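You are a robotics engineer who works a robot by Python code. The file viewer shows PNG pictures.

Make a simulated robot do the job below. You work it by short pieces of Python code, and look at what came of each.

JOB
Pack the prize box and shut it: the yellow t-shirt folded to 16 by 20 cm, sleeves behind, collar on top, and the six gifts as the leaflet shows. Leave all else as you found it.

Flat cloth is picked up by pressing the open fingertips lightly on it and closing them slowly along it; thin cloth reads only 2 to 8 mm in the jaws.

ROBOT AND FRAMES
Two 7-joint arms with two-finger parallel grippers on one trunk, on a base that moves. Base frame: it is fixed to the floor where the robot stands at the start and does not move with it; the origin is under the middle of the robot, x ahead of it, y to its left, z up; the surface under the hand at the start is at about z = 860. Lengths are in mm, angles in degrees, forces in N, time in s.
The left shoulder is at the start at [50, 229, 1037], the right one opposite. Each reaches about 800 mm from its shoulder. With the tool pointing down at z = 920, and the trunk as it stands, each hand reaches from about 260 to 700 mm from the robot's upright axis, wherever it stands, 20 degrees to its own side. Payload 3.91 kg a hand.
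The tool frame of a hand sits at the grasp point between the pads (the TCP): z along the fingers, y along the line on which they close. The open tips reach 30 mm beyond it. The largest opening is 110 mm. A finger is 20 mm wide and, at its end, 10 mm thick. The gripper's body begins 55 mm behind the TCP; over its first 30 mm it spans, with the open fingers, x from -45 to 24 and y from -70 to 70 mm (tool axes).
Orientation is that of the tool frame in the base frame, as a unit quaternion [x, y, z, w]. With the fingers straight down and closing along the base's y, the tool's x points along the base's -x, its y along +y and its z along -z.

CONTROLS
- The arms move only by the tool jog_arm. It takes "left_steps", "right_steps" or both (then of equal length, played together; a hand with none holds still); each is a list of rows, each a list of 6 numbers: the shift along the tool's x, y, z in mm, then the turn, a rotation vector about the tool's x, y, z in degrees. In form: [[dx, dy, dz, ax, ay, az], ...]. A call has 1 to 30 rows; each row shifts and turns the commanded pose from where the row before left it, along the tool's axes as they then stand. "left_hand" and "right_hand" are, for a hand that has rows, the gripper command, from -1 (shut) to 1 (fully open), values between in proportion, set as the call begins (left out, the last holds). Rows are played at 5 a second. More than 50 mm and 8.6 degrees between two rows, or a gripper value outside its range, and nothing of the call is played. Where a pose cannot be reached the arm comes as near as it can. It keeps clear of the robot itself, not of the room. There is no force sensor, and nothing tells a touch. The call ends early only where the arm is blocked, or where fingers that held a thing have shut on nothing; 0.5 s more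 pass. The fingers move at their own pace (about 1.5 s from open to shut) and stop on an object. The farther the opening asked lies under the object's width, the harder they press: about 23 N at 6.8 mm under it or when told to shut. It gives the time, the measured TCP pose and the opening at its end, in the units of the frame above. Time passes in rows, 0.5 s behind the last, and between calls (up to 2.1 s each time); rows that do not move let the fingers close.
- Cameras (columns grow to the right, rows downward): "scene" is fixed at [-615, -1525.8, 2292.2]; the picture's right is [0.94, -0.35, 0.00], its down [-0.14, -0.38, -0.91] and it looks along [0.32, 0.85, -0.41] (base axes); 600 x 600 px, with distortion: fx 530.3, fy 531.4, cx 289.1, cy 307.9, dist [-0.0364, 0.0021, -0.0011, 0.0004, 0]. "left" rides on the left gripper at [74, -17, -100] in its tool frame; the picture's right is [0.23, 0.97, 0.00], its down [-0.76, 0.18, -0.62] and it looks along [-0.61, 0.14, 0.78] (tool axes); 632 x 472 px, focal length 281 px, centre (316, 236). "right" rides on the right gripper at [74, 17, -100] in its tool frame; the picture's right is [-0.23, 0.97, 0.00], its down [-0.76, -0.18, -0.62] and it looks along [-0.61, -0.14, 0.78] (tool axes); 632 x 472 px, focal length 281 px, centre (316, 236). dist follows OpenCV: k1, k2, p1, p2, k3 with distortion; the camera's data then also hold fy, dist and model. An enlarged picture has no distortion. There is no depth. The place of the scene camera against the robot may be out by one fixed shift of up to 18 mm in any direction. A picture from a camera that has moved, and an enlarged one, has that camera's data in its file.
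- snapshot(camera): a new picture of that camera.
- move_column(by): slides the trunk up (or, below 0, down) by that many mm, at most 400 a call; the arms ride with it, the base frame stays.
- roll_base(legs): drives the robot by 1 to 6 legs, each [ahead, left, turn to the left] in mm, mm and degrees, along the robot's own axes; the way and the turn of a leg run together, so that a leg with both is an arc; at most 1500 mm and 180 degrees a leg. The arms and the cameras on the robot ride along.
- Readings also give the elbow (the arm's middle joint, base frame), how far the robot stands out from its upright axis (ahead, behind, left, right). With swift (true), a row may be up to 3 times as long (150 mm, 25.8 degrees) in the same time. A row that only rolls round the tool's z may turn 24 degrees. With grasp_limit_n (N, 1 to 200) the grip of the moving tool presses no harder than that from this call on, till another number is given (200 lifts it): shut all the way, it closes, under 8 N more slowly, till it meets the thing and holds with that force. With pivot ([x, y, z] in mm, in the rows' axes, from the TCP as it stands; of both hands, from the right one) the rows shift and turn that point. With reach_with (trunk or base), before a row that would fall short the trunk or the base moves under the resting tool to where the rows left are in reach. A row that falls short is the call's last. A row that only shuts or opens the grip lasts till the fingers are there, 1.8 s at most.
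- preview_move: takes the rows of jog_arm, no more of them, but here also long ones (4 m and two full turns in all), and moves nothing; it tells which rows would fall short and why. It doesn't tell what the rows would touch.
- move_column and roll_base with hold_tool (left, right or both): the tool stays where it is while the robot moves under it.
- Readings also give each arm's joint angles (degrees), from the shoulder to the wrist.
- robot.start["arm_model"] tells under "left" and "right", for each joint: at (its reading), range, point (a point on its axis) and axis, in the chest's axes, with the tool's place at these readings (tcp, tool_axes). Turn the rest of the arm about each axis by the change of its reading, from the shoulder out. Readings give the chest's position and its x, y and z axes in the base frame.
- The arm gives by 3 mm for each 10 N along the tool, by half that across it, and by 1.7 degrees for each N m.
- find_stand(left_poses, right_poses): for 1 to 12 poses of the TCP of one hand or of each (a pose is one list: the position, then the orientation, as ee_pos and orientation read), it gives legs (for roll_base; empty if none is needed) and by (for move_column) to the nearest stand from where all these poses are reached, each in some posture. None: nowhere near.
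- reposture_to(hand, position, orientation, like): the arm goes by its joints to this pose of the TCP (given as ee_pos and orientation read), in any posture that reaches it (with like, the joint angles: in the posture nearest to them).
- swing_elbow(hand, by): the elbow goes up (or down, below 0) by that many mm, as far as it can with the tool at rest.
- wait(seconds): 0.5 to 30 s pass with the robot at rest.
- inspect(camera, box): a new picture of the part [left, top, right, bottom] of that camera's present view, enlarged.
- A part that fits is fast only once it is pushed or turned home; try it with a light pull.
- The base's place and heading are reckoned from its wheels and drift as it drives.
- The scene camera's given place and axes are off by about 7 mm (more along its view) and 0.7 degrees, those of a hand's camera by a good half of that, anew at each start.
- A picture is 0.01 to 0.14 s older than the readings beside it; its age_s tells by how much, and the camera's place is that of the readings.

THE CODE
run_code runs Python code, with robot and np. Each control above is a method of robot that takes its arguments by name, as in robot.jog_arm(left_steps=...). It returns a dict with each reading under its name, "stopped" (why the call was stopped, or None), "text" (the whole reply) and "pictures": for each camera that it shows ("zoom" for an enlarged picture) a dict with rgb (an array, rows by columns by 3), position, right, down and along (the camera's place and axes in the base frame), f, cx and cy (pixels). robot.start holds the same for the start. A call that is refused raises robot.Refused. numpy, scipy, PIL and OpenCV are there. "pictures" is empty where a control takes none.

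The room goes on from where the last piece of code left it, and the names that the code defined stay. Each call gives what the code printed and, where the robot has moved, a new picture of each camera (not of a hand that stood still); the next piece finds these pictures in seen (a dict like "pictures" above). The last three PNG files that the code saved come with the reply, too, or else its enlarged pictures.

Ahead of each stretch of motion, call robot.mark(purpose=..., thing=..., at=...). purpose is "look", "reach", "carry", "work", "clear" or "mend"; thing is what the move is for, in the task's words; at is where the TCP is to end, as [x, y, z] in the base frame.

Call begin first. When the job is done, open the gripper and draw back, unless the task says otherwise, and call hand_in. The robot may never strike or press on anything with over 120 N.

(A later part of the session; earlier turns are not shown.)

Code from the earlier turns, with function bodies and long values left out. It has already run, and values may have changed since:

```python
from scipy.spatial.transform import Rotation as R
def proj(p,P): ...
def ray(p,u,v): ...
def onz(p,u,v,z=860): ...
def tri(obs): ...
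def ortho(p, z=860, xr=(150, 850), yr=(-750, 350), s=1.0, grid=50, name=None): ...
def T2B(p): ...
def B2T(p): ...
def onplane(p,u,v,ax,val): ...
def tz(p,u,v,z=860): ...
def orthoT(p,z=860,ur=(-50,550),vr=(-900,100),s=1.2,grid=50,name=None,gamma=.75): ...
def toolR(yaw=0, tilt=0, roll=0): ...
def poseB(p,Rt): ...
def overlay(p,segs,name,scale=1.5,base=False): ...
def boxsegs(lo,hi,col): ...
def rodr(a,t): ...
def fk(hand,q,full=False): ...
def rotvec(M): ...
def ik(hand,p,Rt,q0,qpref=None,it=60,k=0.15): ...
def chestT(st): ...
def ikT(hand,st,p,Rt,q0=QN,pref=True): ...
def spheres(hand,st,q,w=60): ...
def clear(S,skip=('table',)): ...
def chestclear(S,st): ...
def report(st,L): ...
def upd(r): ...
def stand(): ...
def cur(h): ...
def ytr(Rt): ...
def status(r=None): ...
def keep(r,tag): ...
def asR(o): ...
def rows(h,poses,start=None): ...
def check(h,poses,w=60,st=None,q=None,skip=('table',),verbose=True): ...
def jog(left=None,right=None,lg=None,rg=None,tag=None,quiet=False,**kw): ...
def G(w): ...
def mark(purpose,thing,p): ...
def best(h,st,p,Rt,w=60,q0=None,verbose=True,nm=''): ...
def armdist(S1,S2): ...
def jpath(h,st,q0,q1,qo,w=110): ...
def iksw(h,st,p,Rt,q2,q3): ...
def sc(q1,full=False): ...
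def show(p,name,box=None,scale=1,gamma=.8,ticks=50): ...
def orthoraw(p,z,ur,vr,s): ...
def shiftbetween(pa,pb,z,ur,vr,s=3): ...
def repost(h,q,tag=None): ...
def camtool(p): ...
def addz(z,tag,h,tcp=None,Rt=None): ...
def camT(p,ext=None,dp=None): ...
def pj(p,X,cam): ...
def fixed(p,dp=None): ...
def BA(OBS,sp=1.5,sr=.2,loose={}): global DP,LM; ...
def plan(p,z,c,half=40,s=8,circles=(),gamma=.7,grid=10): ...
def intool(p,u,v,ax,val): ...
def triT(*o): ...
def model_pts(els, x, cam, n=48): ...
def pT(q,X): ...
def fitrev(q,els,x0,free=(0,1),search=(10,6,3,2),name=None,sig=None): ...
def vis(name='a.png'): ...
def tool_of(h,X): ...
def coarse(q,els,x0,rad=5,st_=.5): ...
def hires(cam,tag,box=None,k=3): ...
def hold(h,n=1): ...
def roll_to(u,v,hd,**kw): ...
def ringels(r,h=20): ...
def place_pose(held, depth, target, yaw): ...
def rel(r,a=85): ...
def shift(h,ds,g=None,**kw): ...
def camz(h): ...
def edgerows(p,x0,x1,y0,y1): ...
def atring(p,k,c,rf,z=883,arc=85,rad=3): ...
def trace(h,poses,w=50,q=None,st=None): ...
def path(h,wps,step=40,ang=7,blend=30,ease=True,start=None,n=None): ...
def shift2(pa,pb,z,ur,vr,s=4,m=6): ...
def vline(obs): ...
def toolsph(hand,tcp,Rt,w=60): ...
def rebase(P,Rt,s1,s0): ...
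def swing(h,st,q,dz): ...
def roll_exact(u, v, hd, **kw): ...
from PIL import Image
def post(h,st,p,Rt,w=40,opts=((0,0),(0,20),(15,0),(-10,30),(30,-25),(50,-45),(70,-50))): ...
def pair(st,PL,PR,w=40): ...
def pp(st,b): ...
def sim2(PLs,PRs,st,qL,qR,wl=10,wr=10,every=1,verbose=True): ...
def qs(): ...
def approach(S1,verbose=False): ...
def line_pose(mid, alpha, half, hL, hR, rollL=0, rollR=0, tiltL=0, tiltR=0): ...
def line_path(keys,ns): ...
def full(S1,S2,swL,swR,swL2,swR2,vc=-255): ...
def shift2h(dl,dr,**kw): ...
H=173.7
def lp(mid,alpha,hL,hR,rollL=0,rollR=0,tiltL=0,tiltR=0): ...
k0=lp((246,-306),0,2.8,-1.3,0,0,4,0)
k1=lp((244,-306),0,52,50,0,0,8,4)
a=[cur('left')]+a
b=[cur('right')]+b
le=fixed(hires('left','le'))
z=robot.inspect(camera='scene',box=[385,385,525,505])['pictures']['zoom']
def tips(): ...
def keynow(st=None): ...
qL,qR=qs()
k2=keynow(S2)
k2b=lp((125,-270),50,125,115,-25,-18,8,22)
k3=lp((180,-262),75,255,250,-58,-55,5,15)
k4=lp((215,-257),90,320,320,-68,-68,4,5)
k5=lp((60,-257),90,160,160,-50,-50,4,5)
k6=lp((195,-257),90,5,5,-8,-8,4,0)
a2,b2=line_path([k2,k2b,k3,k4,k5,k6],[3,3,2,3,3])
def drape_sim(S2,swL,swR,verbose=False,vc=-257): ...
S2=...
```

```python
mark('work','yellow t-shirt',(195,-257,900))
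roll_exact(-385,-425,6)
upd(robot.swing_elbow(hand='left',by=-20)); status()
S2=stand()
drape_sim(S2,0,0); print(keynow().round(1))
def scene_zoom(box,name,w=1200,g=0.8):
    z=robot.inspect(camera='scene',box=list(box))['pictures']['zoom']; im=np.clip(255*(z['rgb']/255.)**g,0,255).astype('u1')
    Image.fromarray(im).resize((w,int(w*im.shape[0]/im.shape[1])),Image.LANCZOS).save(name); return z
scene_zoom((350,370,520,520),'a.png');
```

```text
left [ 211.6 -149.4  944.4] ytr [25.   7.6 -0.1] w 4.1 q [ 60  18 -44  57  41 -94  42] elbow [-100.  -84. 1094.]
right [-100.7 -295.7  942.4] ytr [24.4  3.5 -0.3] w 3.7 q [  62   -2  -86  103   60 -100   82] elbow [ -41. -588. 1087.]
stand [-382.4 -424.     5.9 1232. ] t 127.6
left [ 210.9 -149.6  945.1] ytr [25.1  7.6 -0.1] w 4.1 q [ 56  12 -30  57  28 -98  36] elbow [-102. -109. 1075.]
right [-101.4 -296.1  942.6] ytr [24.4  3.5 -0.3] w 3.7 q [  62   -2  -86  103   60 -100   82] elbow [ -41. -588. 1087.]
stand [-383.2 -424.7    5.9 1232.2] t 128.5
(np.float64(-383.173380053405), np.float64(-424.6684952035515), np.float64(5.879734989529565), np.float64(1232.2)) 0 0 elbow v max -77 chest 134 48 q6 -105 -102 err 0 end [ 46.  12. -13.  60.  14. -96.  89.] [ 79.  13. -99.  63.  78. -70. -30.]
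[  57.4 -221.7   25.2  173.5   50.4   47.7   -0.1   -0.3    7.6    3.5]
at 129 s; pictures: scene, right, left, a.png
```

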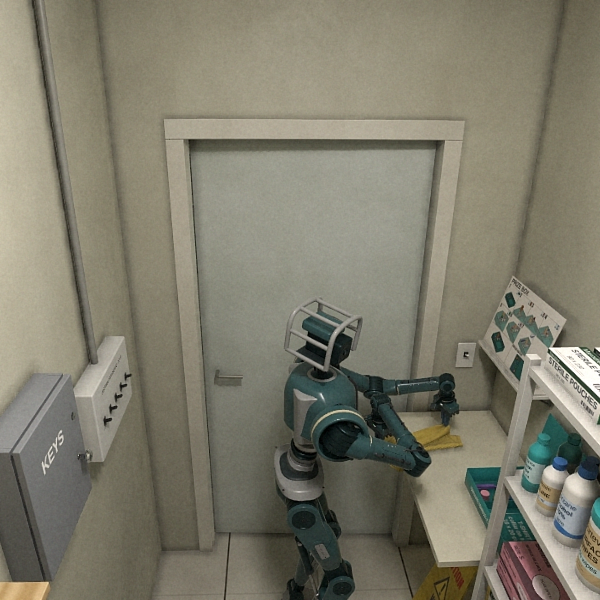

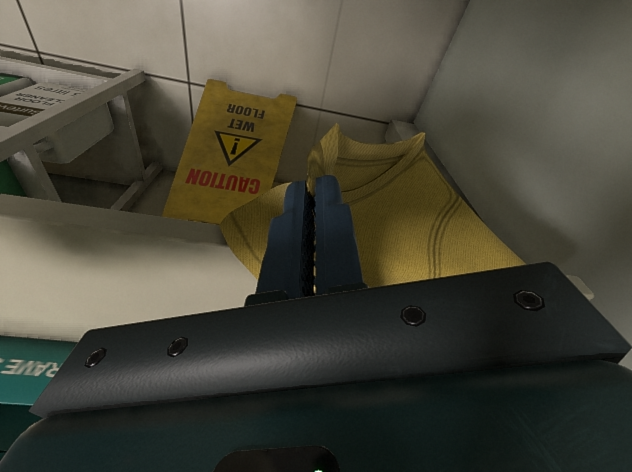

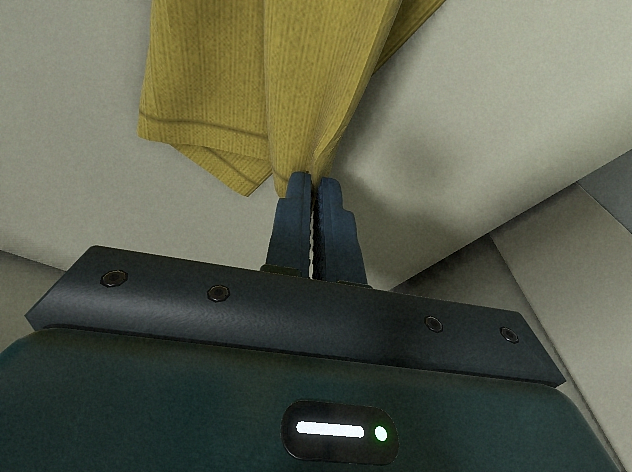

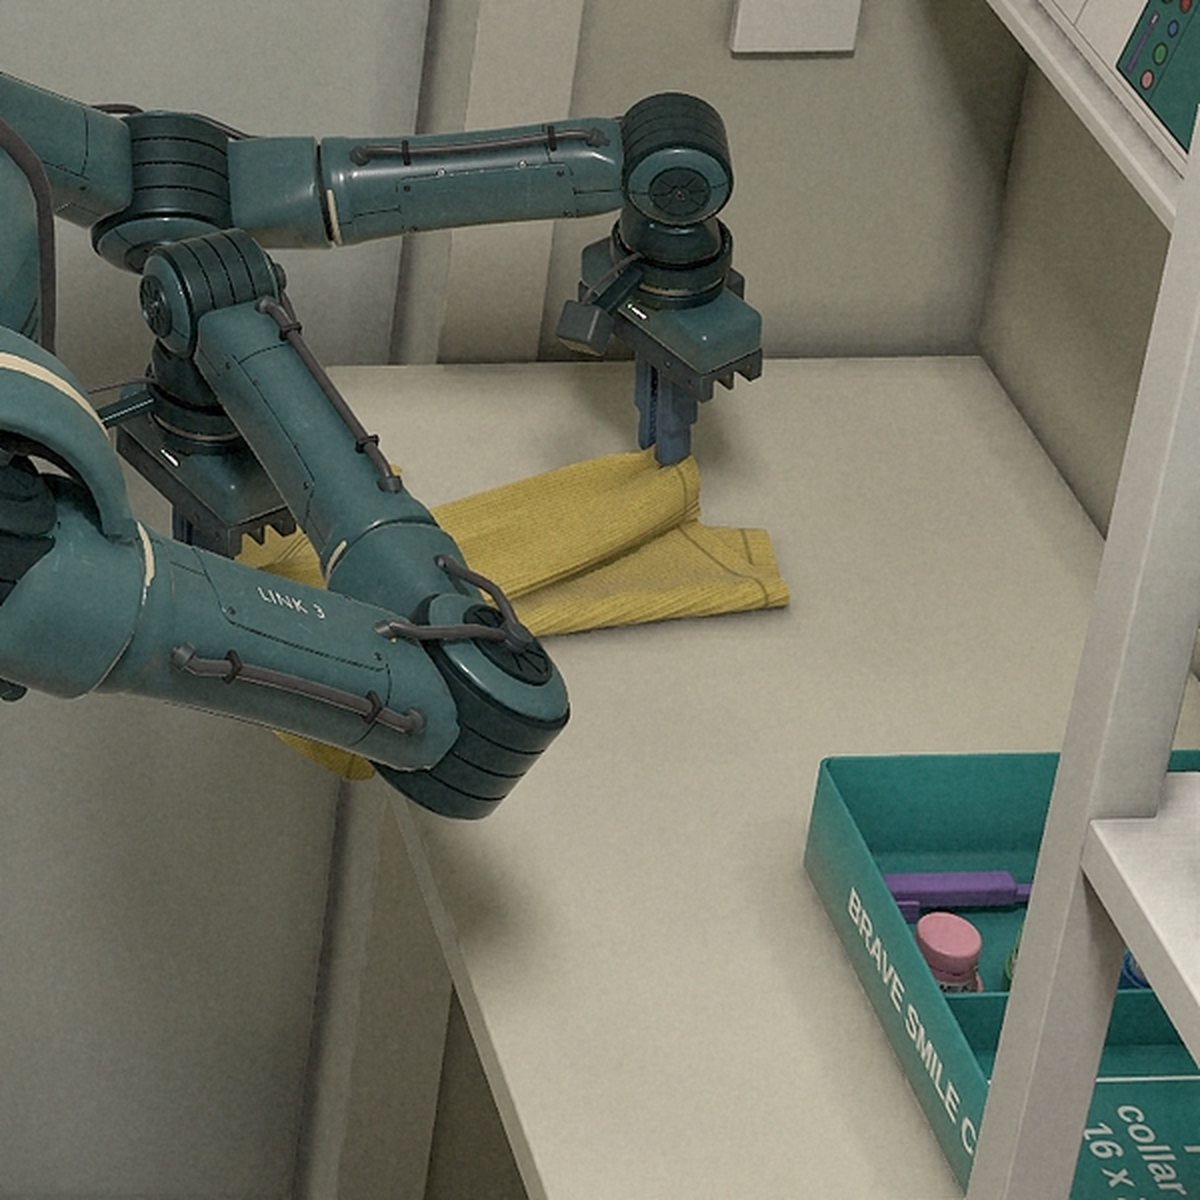

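```python
from scipy.interpolate import PchipInterpolator
def key_path(keys,n,ease=True,w=None):
    K=np.array(keys,float)
    if w is None:
        w=[]
        for i in range(len(K)-1):
            A=line_pose(K[i][:2],*K[i][2:]);B=line_pose(K[i+1][:2],*K[i+1][2:])
            w.append(max(max(np.linalg.norm(A[j][0]-B[j][0]),4.5*np.degrees(np.linalg.norm(rotvec(A[j][1].T@B[j][1])))) for j in (0,1)))
    s=np.r_[0,np.cumsum(w)]; f=PchipInterpolator(s,K,axis=0)
    i=np.arange(n); W=np.minimum(1,np.minimum(.4+.3*i,.25+.25*(n-1-i))) if ease else np.ones(n)
    P=f(np.cumsum(W)/W.sum()*s[-1]); A=[line_pose(k[:2],*k[2:]) for k in P]
    return [x[0] for x in A],[x[1] for x in A]
def rowmax(h,ps):
    r=np.array(rows(h,ps)); return np.linalg.norm(r[:,:3],axis=1).max().round(1),np.linalg.norm(r[:,3:],axis=1).max().round(1)
vc=-257
k2=keynow()
k2b=lp((130,vc-10),50,135,125,-22,-18,6,20)
k3=lp((185,vc-5),75,265,260,-52,-55,4,15); k4=lp((218,vc),90,335,335,-62,-66,4,4)
a,b=key_path([k2,k2b,k3,k4],20)
print(rowmax('left',a),rowmax('right',b))
_=sim2(a,b,stand(),*qs(),every=4)
r=jog(left=a,right=b)
print(keynow().round(1))
scene_zoom((370,330,530,490),'a.png');
```

```text
(np.float64(18.2), np.float64(5.4)) (np.float64(28.6), np.float64(6.5))
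0 L [ 214 -149  950] [ 56  12 -30  57  29 -98  38] [-101 -108 1077] (105, 'frame') 160 0 |R [ -95 -305  946] [  63    0  -86  105   59 -100   80] [ -37 -598 1092] (220, 'shelf') 32 0 ad 72
4 L [ 230 -141  996] [ 57  13 -21  60  31 -98  49] [-100 -101 1083] (78, 'frame') 166 0 |R [ -33 -377  987] [ 72  15 -88 120  53 -98  64] [ -15 -678 1140] (145, 'shelf') 70 0 ad 159
8 L [ 228 -117 1054] [ 53  16 -11  74  33 -96  62] [-117  -84 1066] (40, 'frame') 170 0 |R [  32 -412 1044] [ 83  22 -89 122  52 -96  42] [  -9 -717 1199] (116, 'shelf') 111 0 ad 218
12 L [ 213  -95 1122] [ 47  17  -2  91  32 -92  74] [-137  -78 1044] (32, 'frame') 165 0 |R [  89 -427 1114] [ 95  24 -94 121  43 -96  25] [ -11 -727 1255] (111, 'shelf') 122 0 ad 224
16 L [ 197  -86 1189] [ 46  15   0 103  21 -90  87] [-137  -87 1040] (54, 'frame') 158 0 |R [ 161 -434 1185] [102  28 -96 114  37 -85   7] [ -22 -747 1291] (112, 'shelf') 157 0 ad 209
19 L [ 192  -85 1214] [ 48  14  -1 106  15 -91  93] [-130  -91 1045] (61, 'frame') 157 0 |R [ 191 -433 1212] [105  27 -96 109  36 -81   1] [ -23 -744 1302] (114, 'shelf') 171 0 ad 199
left [ 191.2  -85.8 1213.8] ytr [ 90.2   3.8 -62.1] w 3.9 q [ 48  13   0 106  14 -91  92] elbow [-128.  -97. 1044.]
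right [ 191.1 -432.9 1212. ] ytr [ 89.4   4.5 -66.2] w 3.7 q [104  28 -95 108  36 -81   1] elbow [ -23. -744. 1299.]
stand [-383.2 -424.7    5.9 1232. ] t 132.9
[ 218.1 -257.3   90.1  173.5  334.8  334.9  -62.1  -66.3    3.8    3.9]
at 133 s; pictures: scene, right, left, a.png
```

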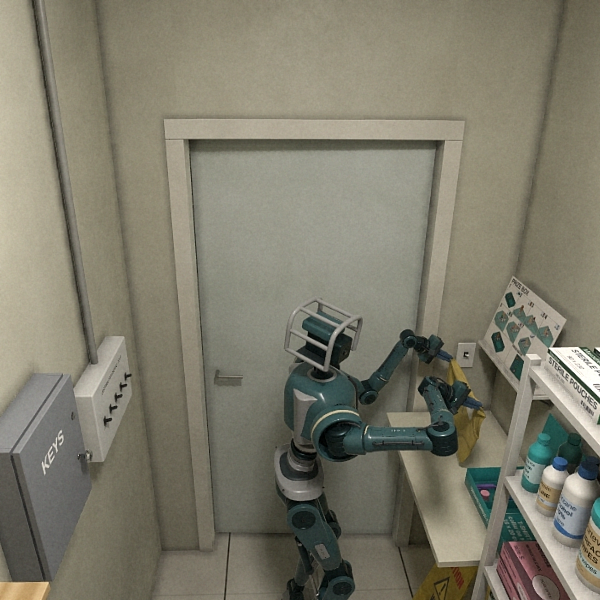

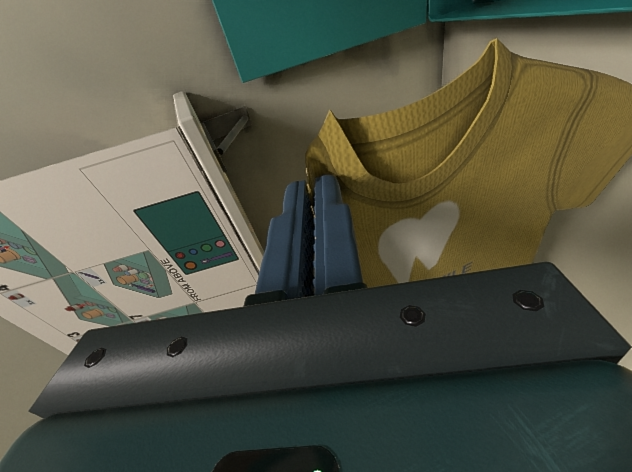

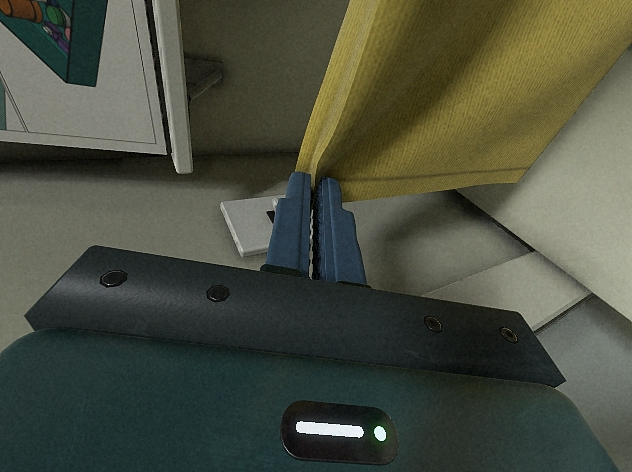

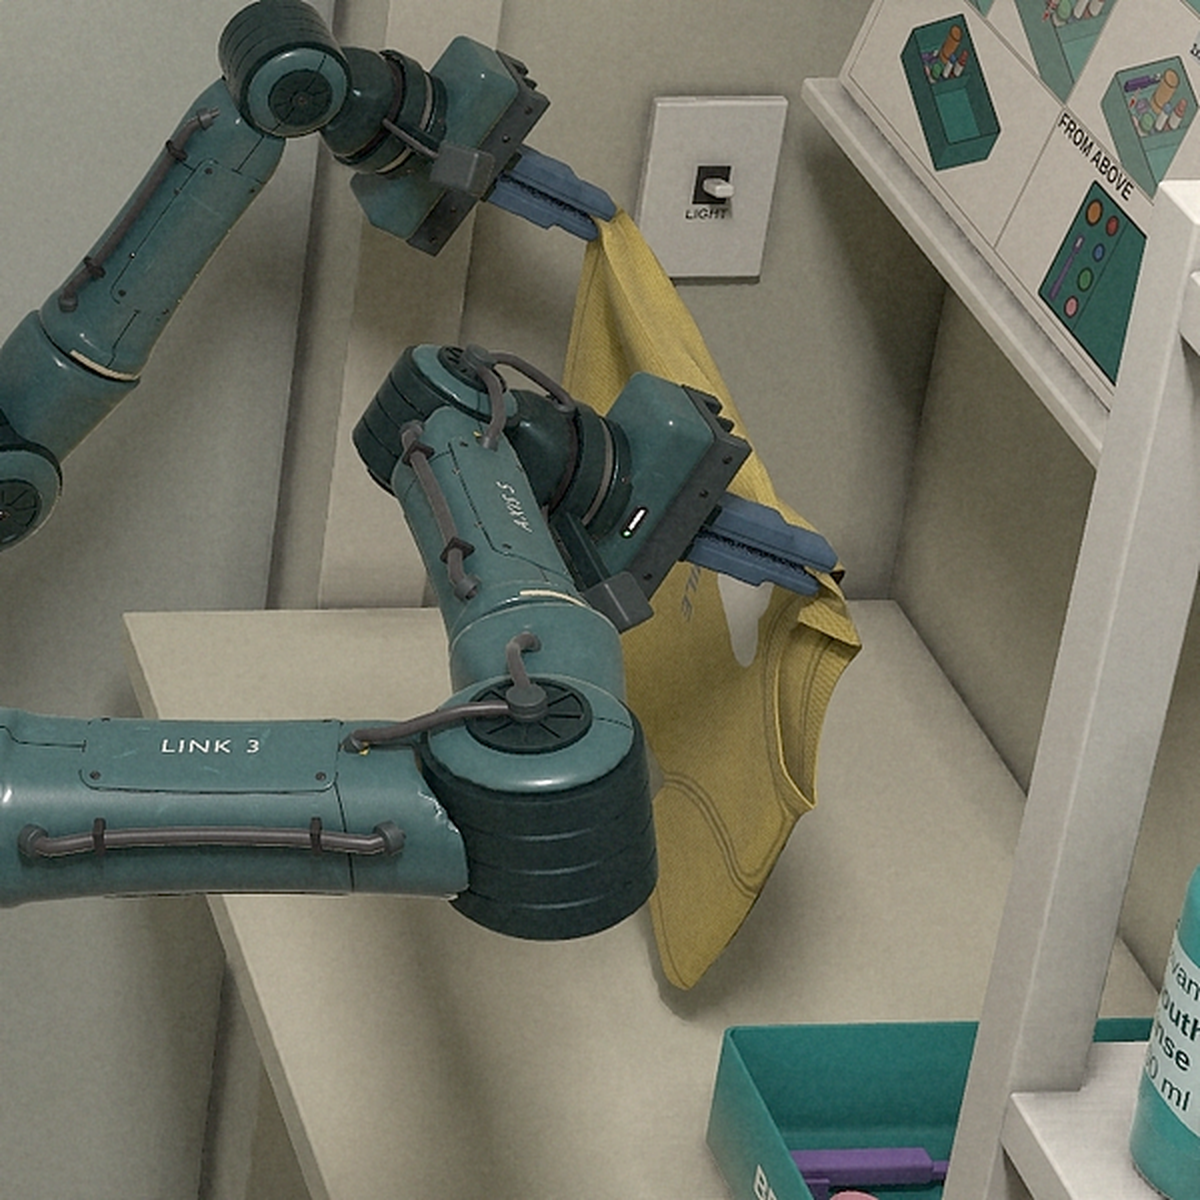

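```python
k4=keynow()
kA=lp((214,vc),90,308,308,-60,-63,4,4); kB=lp((150,vc),90,255,255,-52,-56,4,4); kC=lp((48,vc),90,158,158,-40,-45,4,4)
a,b=key_path([k4,kA,kB,kC],15)
print(rowmax('left',a),rowmax('right',b))
_=sim2(a,b,stand(),*qs(),every=7)
r=jog(left=a,right=b)
print(keynow().round(1))
scene_zoom((370,360,510,500),'a.png');
```

```text
(np.float64(20.9), np.float64(2.0)) (np.float64(21.1), np.float64(2.0))
0 L [ 191  -86 1206] [ 47  13  -1 106  14 -91  91] [-132  -97 1039] (61, 'frame') 151 0 |R [ 191 -433 1204] [103  28 -96 109  36 -81   1] [ -22 -744 1296] (113, 'shelf') 173 0 ad 199
7 L [ 104  -85 1119] [  31   16    3  122   17 -103   92] [-197  -89  986] (87, 'frame') 132 0 |R [ 103 -433 1117] [ 97  27 -97 122  40 -90  12] [ -16 -743 1265] (108, 'shelf') 128 0 ad 199
14 L [  29  -85 1046] [  15   17    7  132   19 -107   92] [-273  -91  950] (94, 'door') 127 0 |R [  27 -433 1044] [  89   24 -101  131   39  -96   22] [ -10 -727 1225] (111, 'shelf') 70 0 ad 199
left [  28.6  -84.6 1045.8] ytr [ 90.    4.1 -40. ] w 3.9 q [  14   18    7  132   19 -106   92] elbow [-274.  -87.  952.]
right [  25.4 -433.4 1044.8] ytr [ 90.2   3.9 -44.5] w 3.7 q [  90   24 -102  131   40  -96   22] elbow [  -9. -727. 1227.]
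stand [-383.3 -424.7    5.9 1232.7] t 137.5
[  47.1 -256.9   89.8  174.4  157.9  158.5  -39.9  -44.5    4.2    4.2]
at 138 s; pictures: scene, right, left, a.png
```

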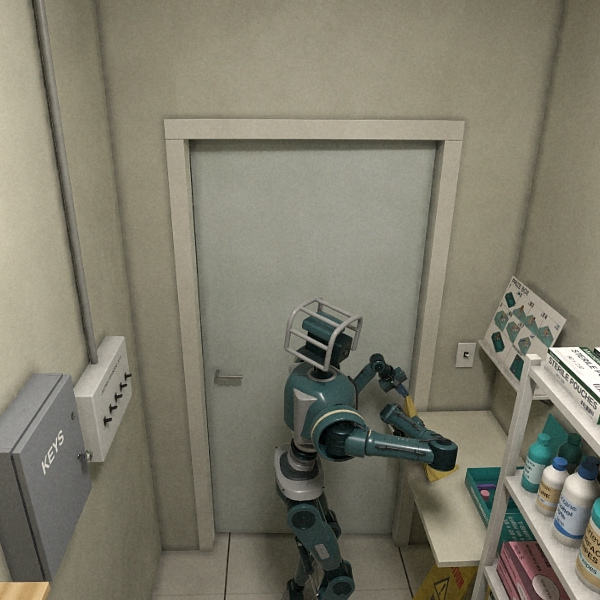

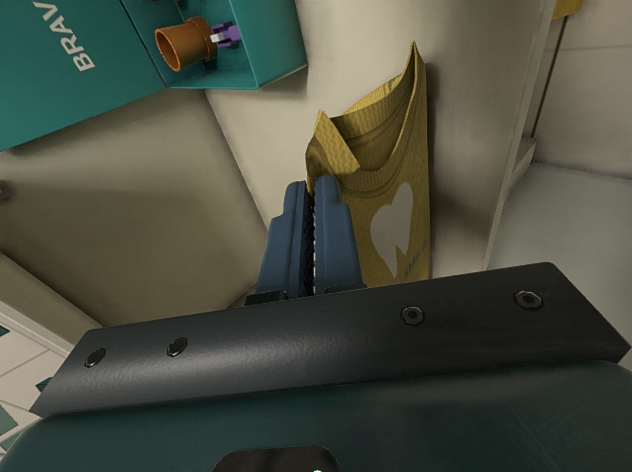

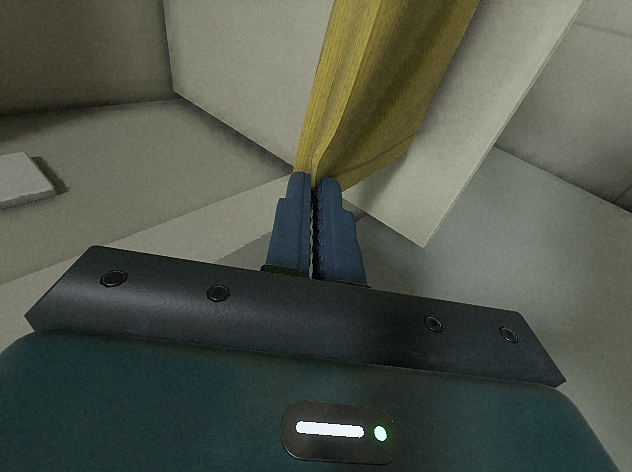

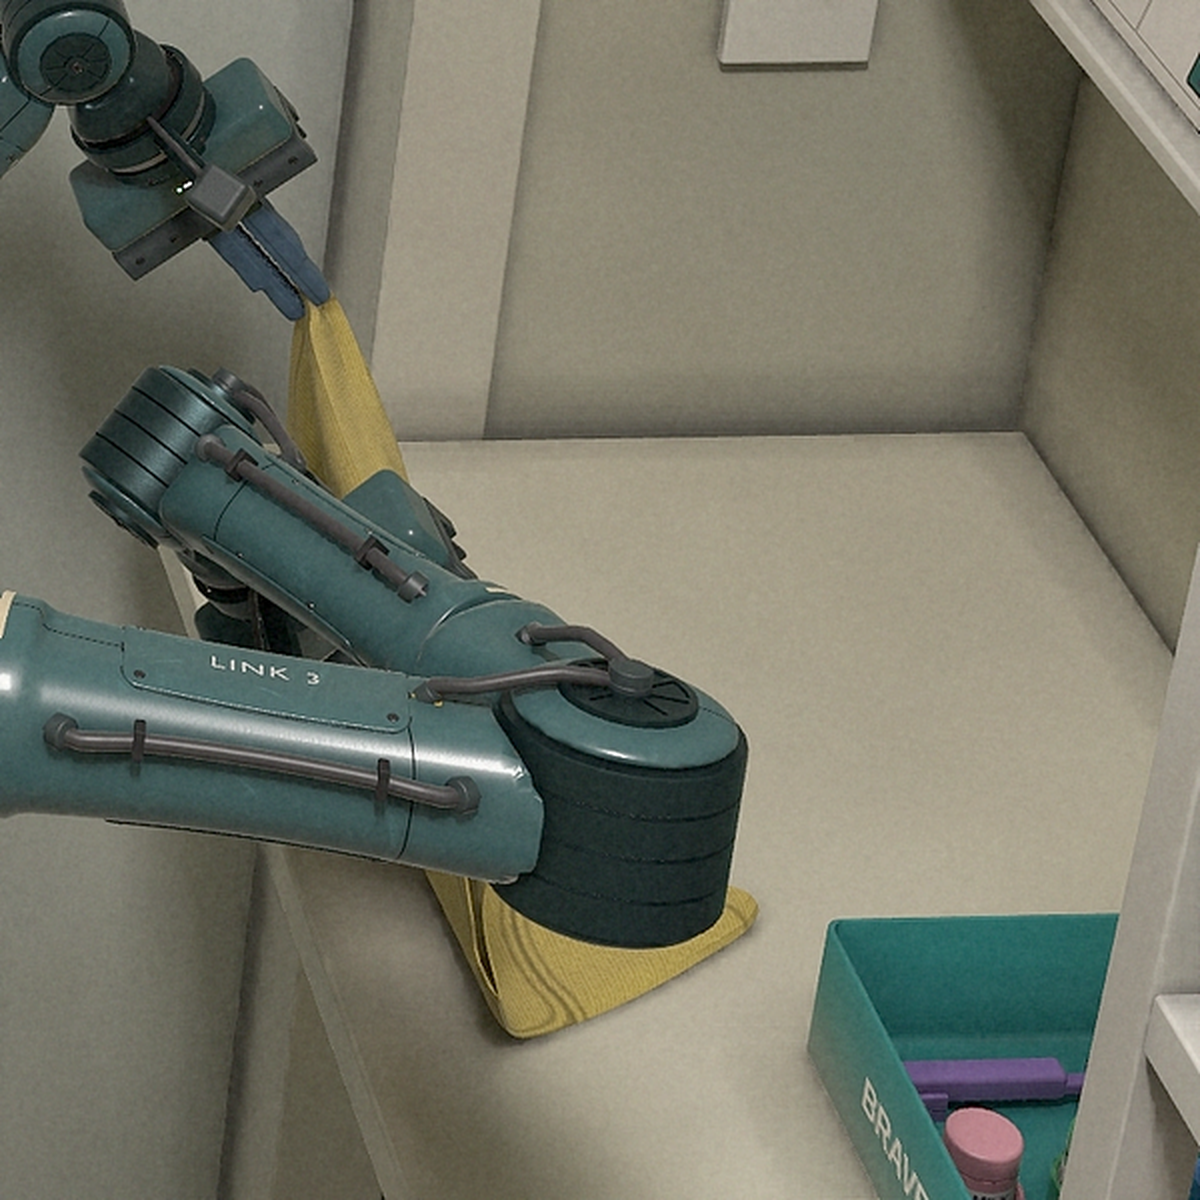

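```python
lf=fixed(hires('left','lf')); rf=fixed(hires('right','rf'))
print('bend R',[tz(rf,x*3,y*3,870).round() for x,y in [(427,70),(430,170),(430,270)]],'edge',[tz(rf,x*3,y*3,862).round() for x,y in [(545,30),(492,250)]])
print('bend L',[tz(lf,x*3,y*3,872).round() for x,y in [(407,150),(445,70),(478,5)]],'edge',[tz(lf,x*3,y*3,866).round() for x,y in [(425,247),(580,10)]])
show(lf,'a.png',box=(800,0,1600,750),scale=1.4,ticks=50,gamma=.6); show(rf,'b.png',box=(800,50,1600,900),scale=1.3,ticks=50,gamma=.6)
```

```text
bend R [array([  69., -439.,  870.]), array([  61., -352.,  870.]), array([  53., -204.,  870.])] edge [array([   0., -457.,  862.]), array([  -6., -269.,  862.])]
bend L [array([ 56., -67., 872.]), array([  56., -134.,  872.]), array([  55., -174.,  872.])] edge [array([ -5.,  15., 866.]), array([  -0., -184.,  866.])]
at 138 s; pictures: a.png, b.png
```

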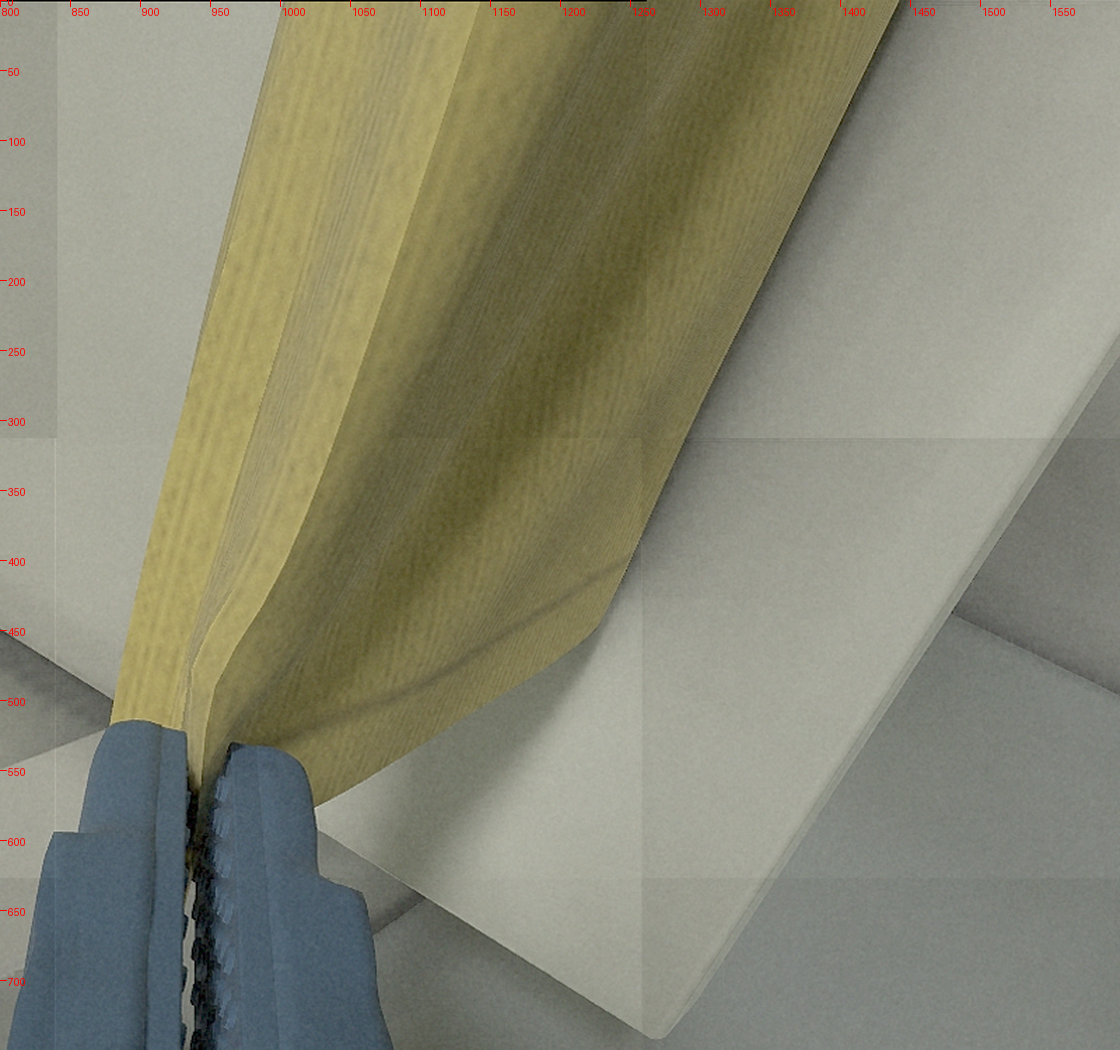

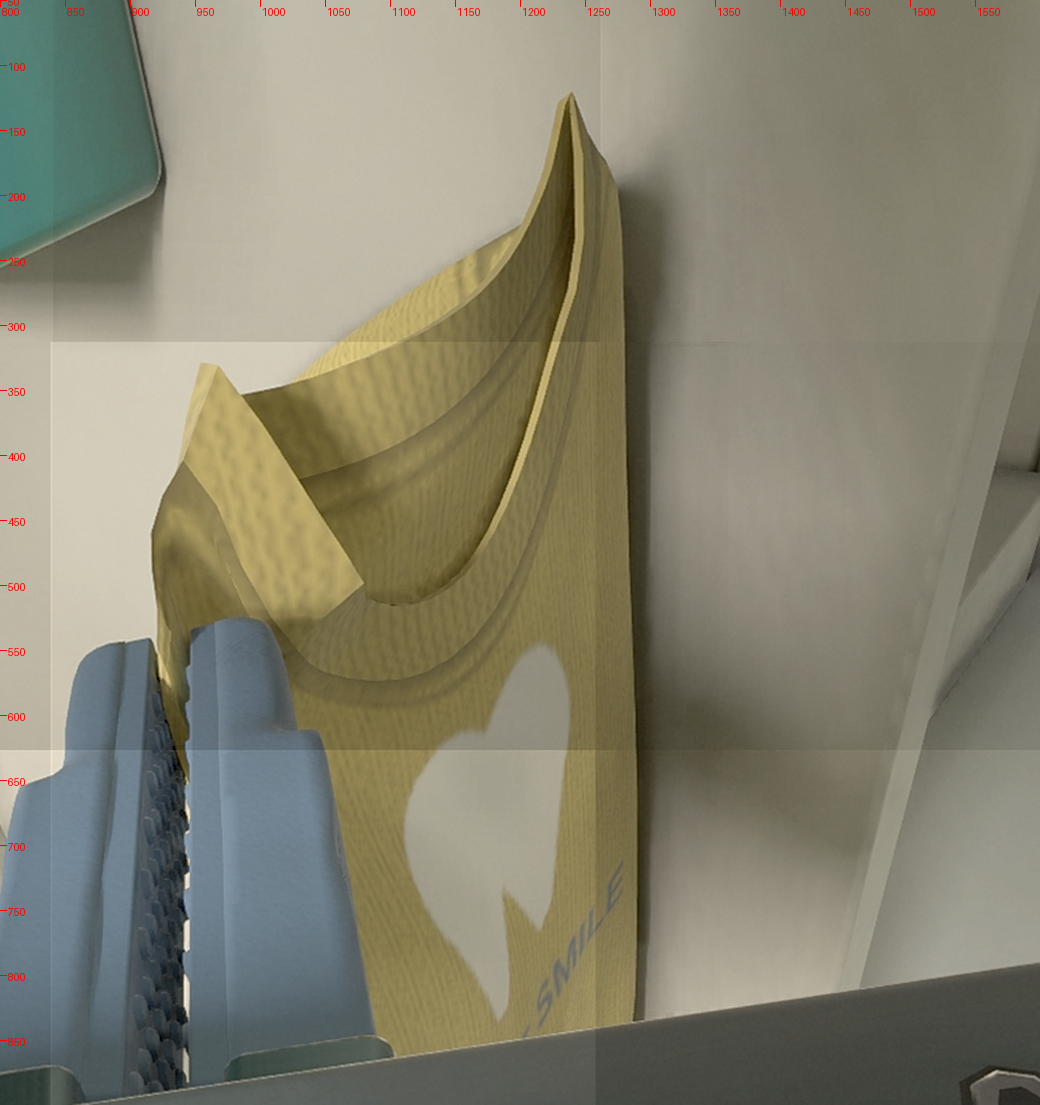

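```python
kC=keynow()
kD=lp((53,vc),90,133,133,-37,-41,4,4); kE=lp((118,vc),90.5,66,64,-22,-24,4,2); kF=lp((174,vc),91,17,14,-8,-8,4,0)
a,b=key_path([kC,kD,kE,kF],14)
print(rowmax('left',a),rowmax('right',b))
_=sim2(a,b,stand(),*qs(),every=7)
r=jog(left=a,right=b)
print(keynow().round(1))
scene_zoom((380,385,500,505),'a.png');
lg_=fixed(hires('left','lg')); rg_=fixed(hires('right','rg'))
orthoT(rg_,870,(0,260),(-520,-100),3,20,'b.png')
orthoT(lg_,872,(0,260),(-260,20),3,20,'c.png');
```

```text
(np.float64(18.1), np.float64(3.1)) (np.float64(18.7), np.float64(3.5))
0 L [  30  -85 1039] [  14   17    7  132   19 -106   92] [-278  -88  951] (91, 'door') 130 0 |R [  27 -433 1038] [  89   25 -102  130   40  -95   22] [ -10 -729 1223] (110, 'shelf') 74 0 ad 200
7 L [107 -85 958] [  26   16   -4  102   14 -104   91] [-217  -95  973] (72, 'frame') 122 0 |R [ 109 -432  955] [  83   25 -101  102   57  -75    0] [ -13 -729 1195] (75, 'box') 184 0 ad 194
13 L [167 -85 912] [  41   12  -10   70   12 -101   89] [-149 -110 1018] (59, 'frame') 132 0 |R [ 173 -431  909] [ 79  15 -98  70  76 -72 -27] [  -7 -679 1171] (20, 'box') 190 0 ad 188
left [167.6 -85.6 911.9] ytr [90.7  4.  -7.8] w 3.7 q [  42   11   -9   70   11 -102   88] elbow [-147. -112. 1017.]
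right [ 173.2 -430.7  909.2] ytr [91.1 -0.2 -8.2] w 3.5 q [ 78  15 -97  70  75 -73 -27] elbow [  -8. -679. 1169.]
stand [-383.2 -424.6    5.9 1232.3] t 140.9
[ 174.6 -257.1   91.   173.7   17.3   14.5   -7.9   -8.2    3.9   -0.2]
at 141 s; pictures: scene, right, left, a.png, b.png, c.png
```

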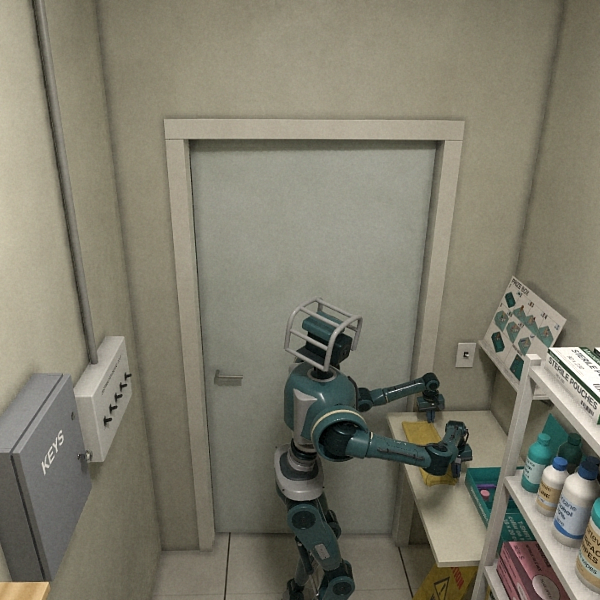

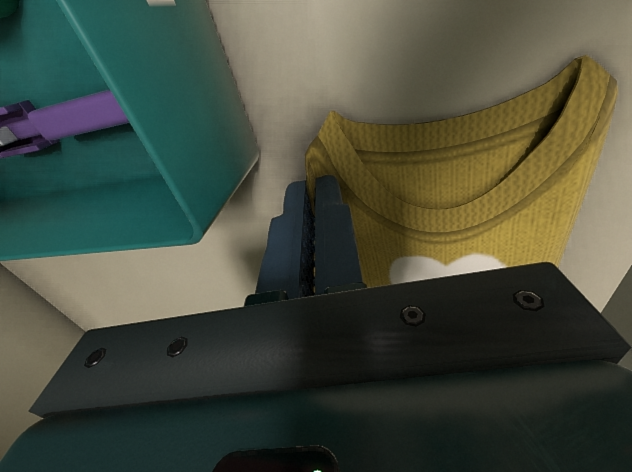

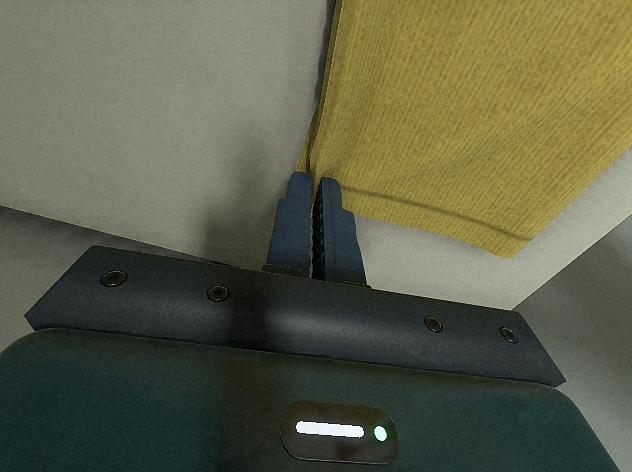

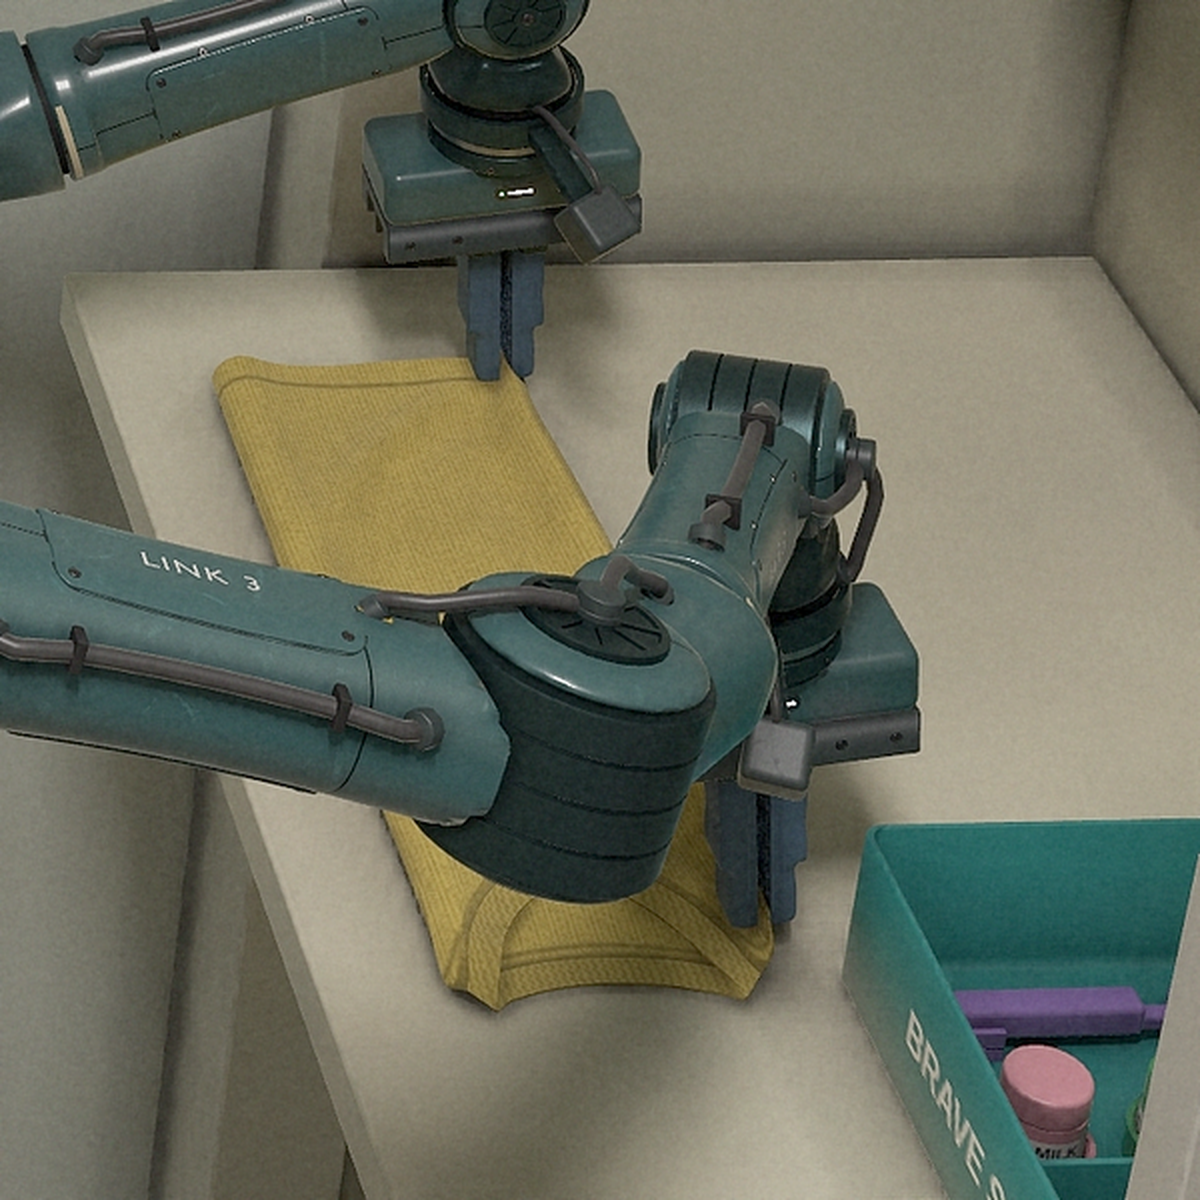

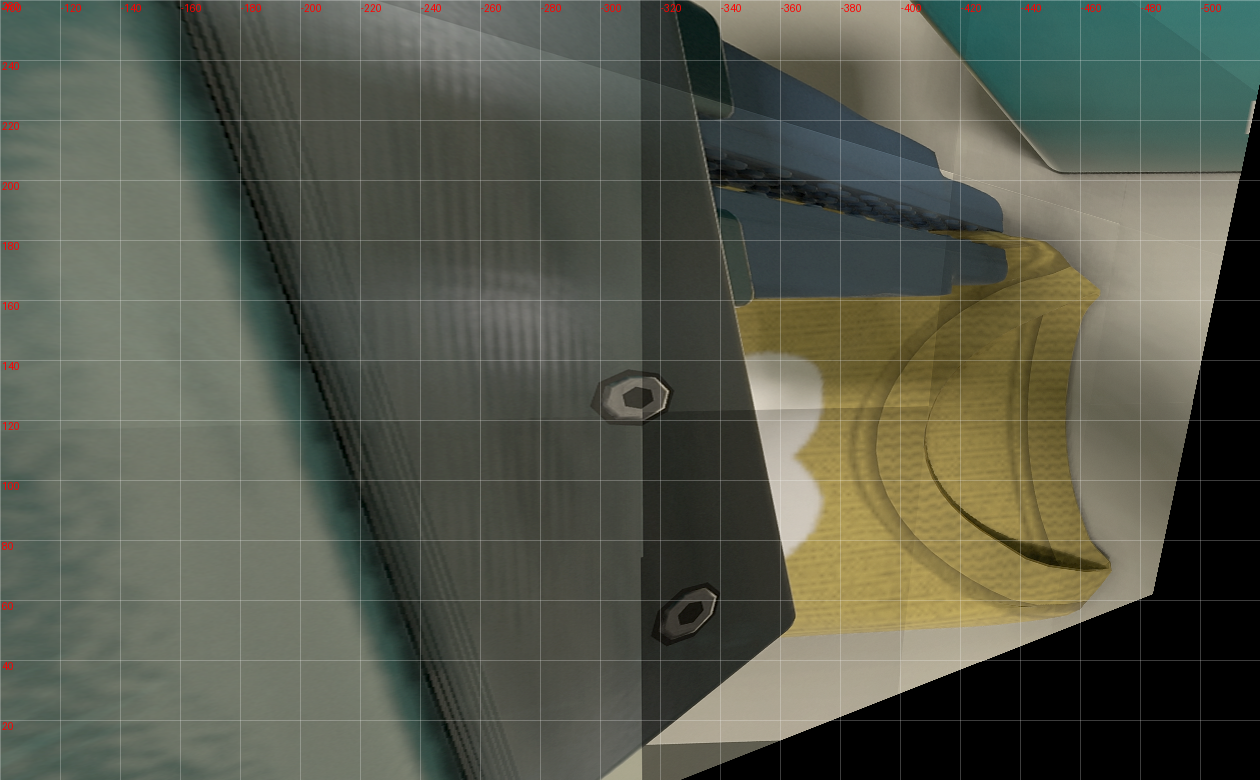

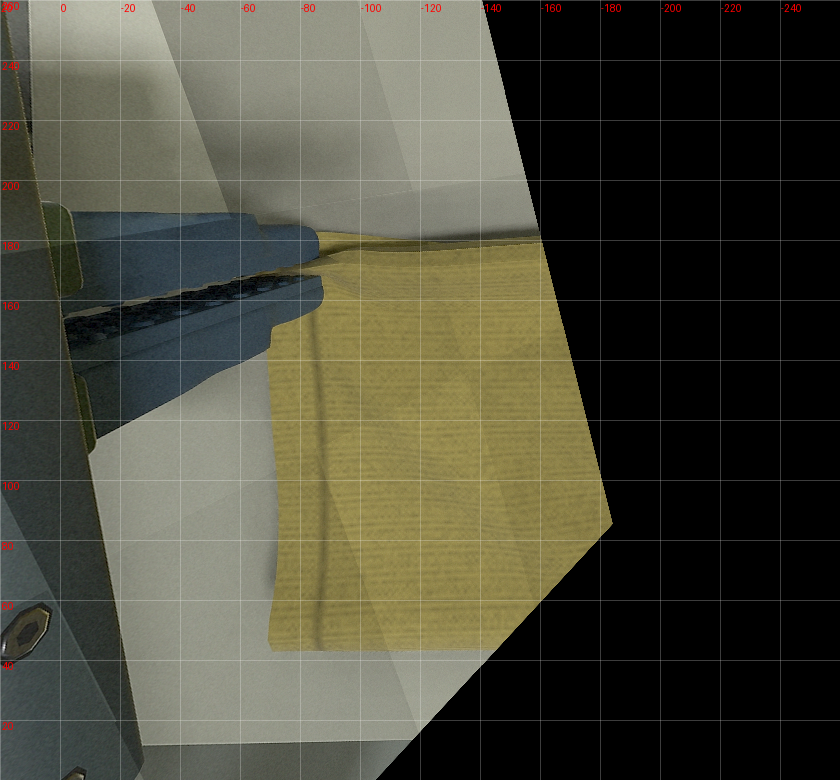

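```python
kF=keynow()
kG=lp((190,vc+12),90.8,14,11,-7,-8,4,0); kH=lp((205,vc+18),90.8,10,7,-5,-7,4,0)
a,b=key_path([kF,kG,kH],6)
_=sim2(a,b,stand(),*qs(),every=7)
r=jog(left=a,right=b)
print(keynow().round(1))
scene_zoom((380,385,500,505),'a.png');
lh=fixed(hires('left','lh')); rh=fixed(hires('right','rh'))
orthoT(rh,870,(0,260),(-520,-260),3,20,'b.png')
orthoT(lh,872,(0,260),(-260,20),3,20,'c.png');
```

```text
0 L [171 -83 911] [  42   11   -9   68   11 -101   88] [-145 -111 1020] (56, 'frame') 133 0 |R [ 176 -428  909] [ 78  14 -97  69  75 -73 -27] [  -7 -675 1168] (19, 'box') 188 0 ad 188
5 L [200 -67 905] [ 51  11 -10  50  11 -95  85] [-113 -113 1057] (41, 'frame') 149 0 |R [ 204 -413  902] [ 77   7 -96  54  78 -73 -35] [  -8 -636 1162] (26, 'box') 169 0 ad 188
left [198.7 -67.9 905.1] ytr [91.   4.2 -5.5] w 3.7 q [ 51  11 -10  52  11 -96  86] elbow [-115. -113. 1054.]
right [ 204.4 -413.2  902. ] ytr [90.4  0.1 -7.1] w 3.7 q [ 77   7 -95  54  78 -73 -35] elbow [  -8. -637. 1161.]
stand [-383.4 -424.7    5.9 1232.3] t 142.9
[ 204.8 -239.4   91.1  173.8   10.3    7.2   -5.5   -7.1    4.2   -0. ]
at 143 s; pictures: scene, right, left, a.png, b.png, c.png
```

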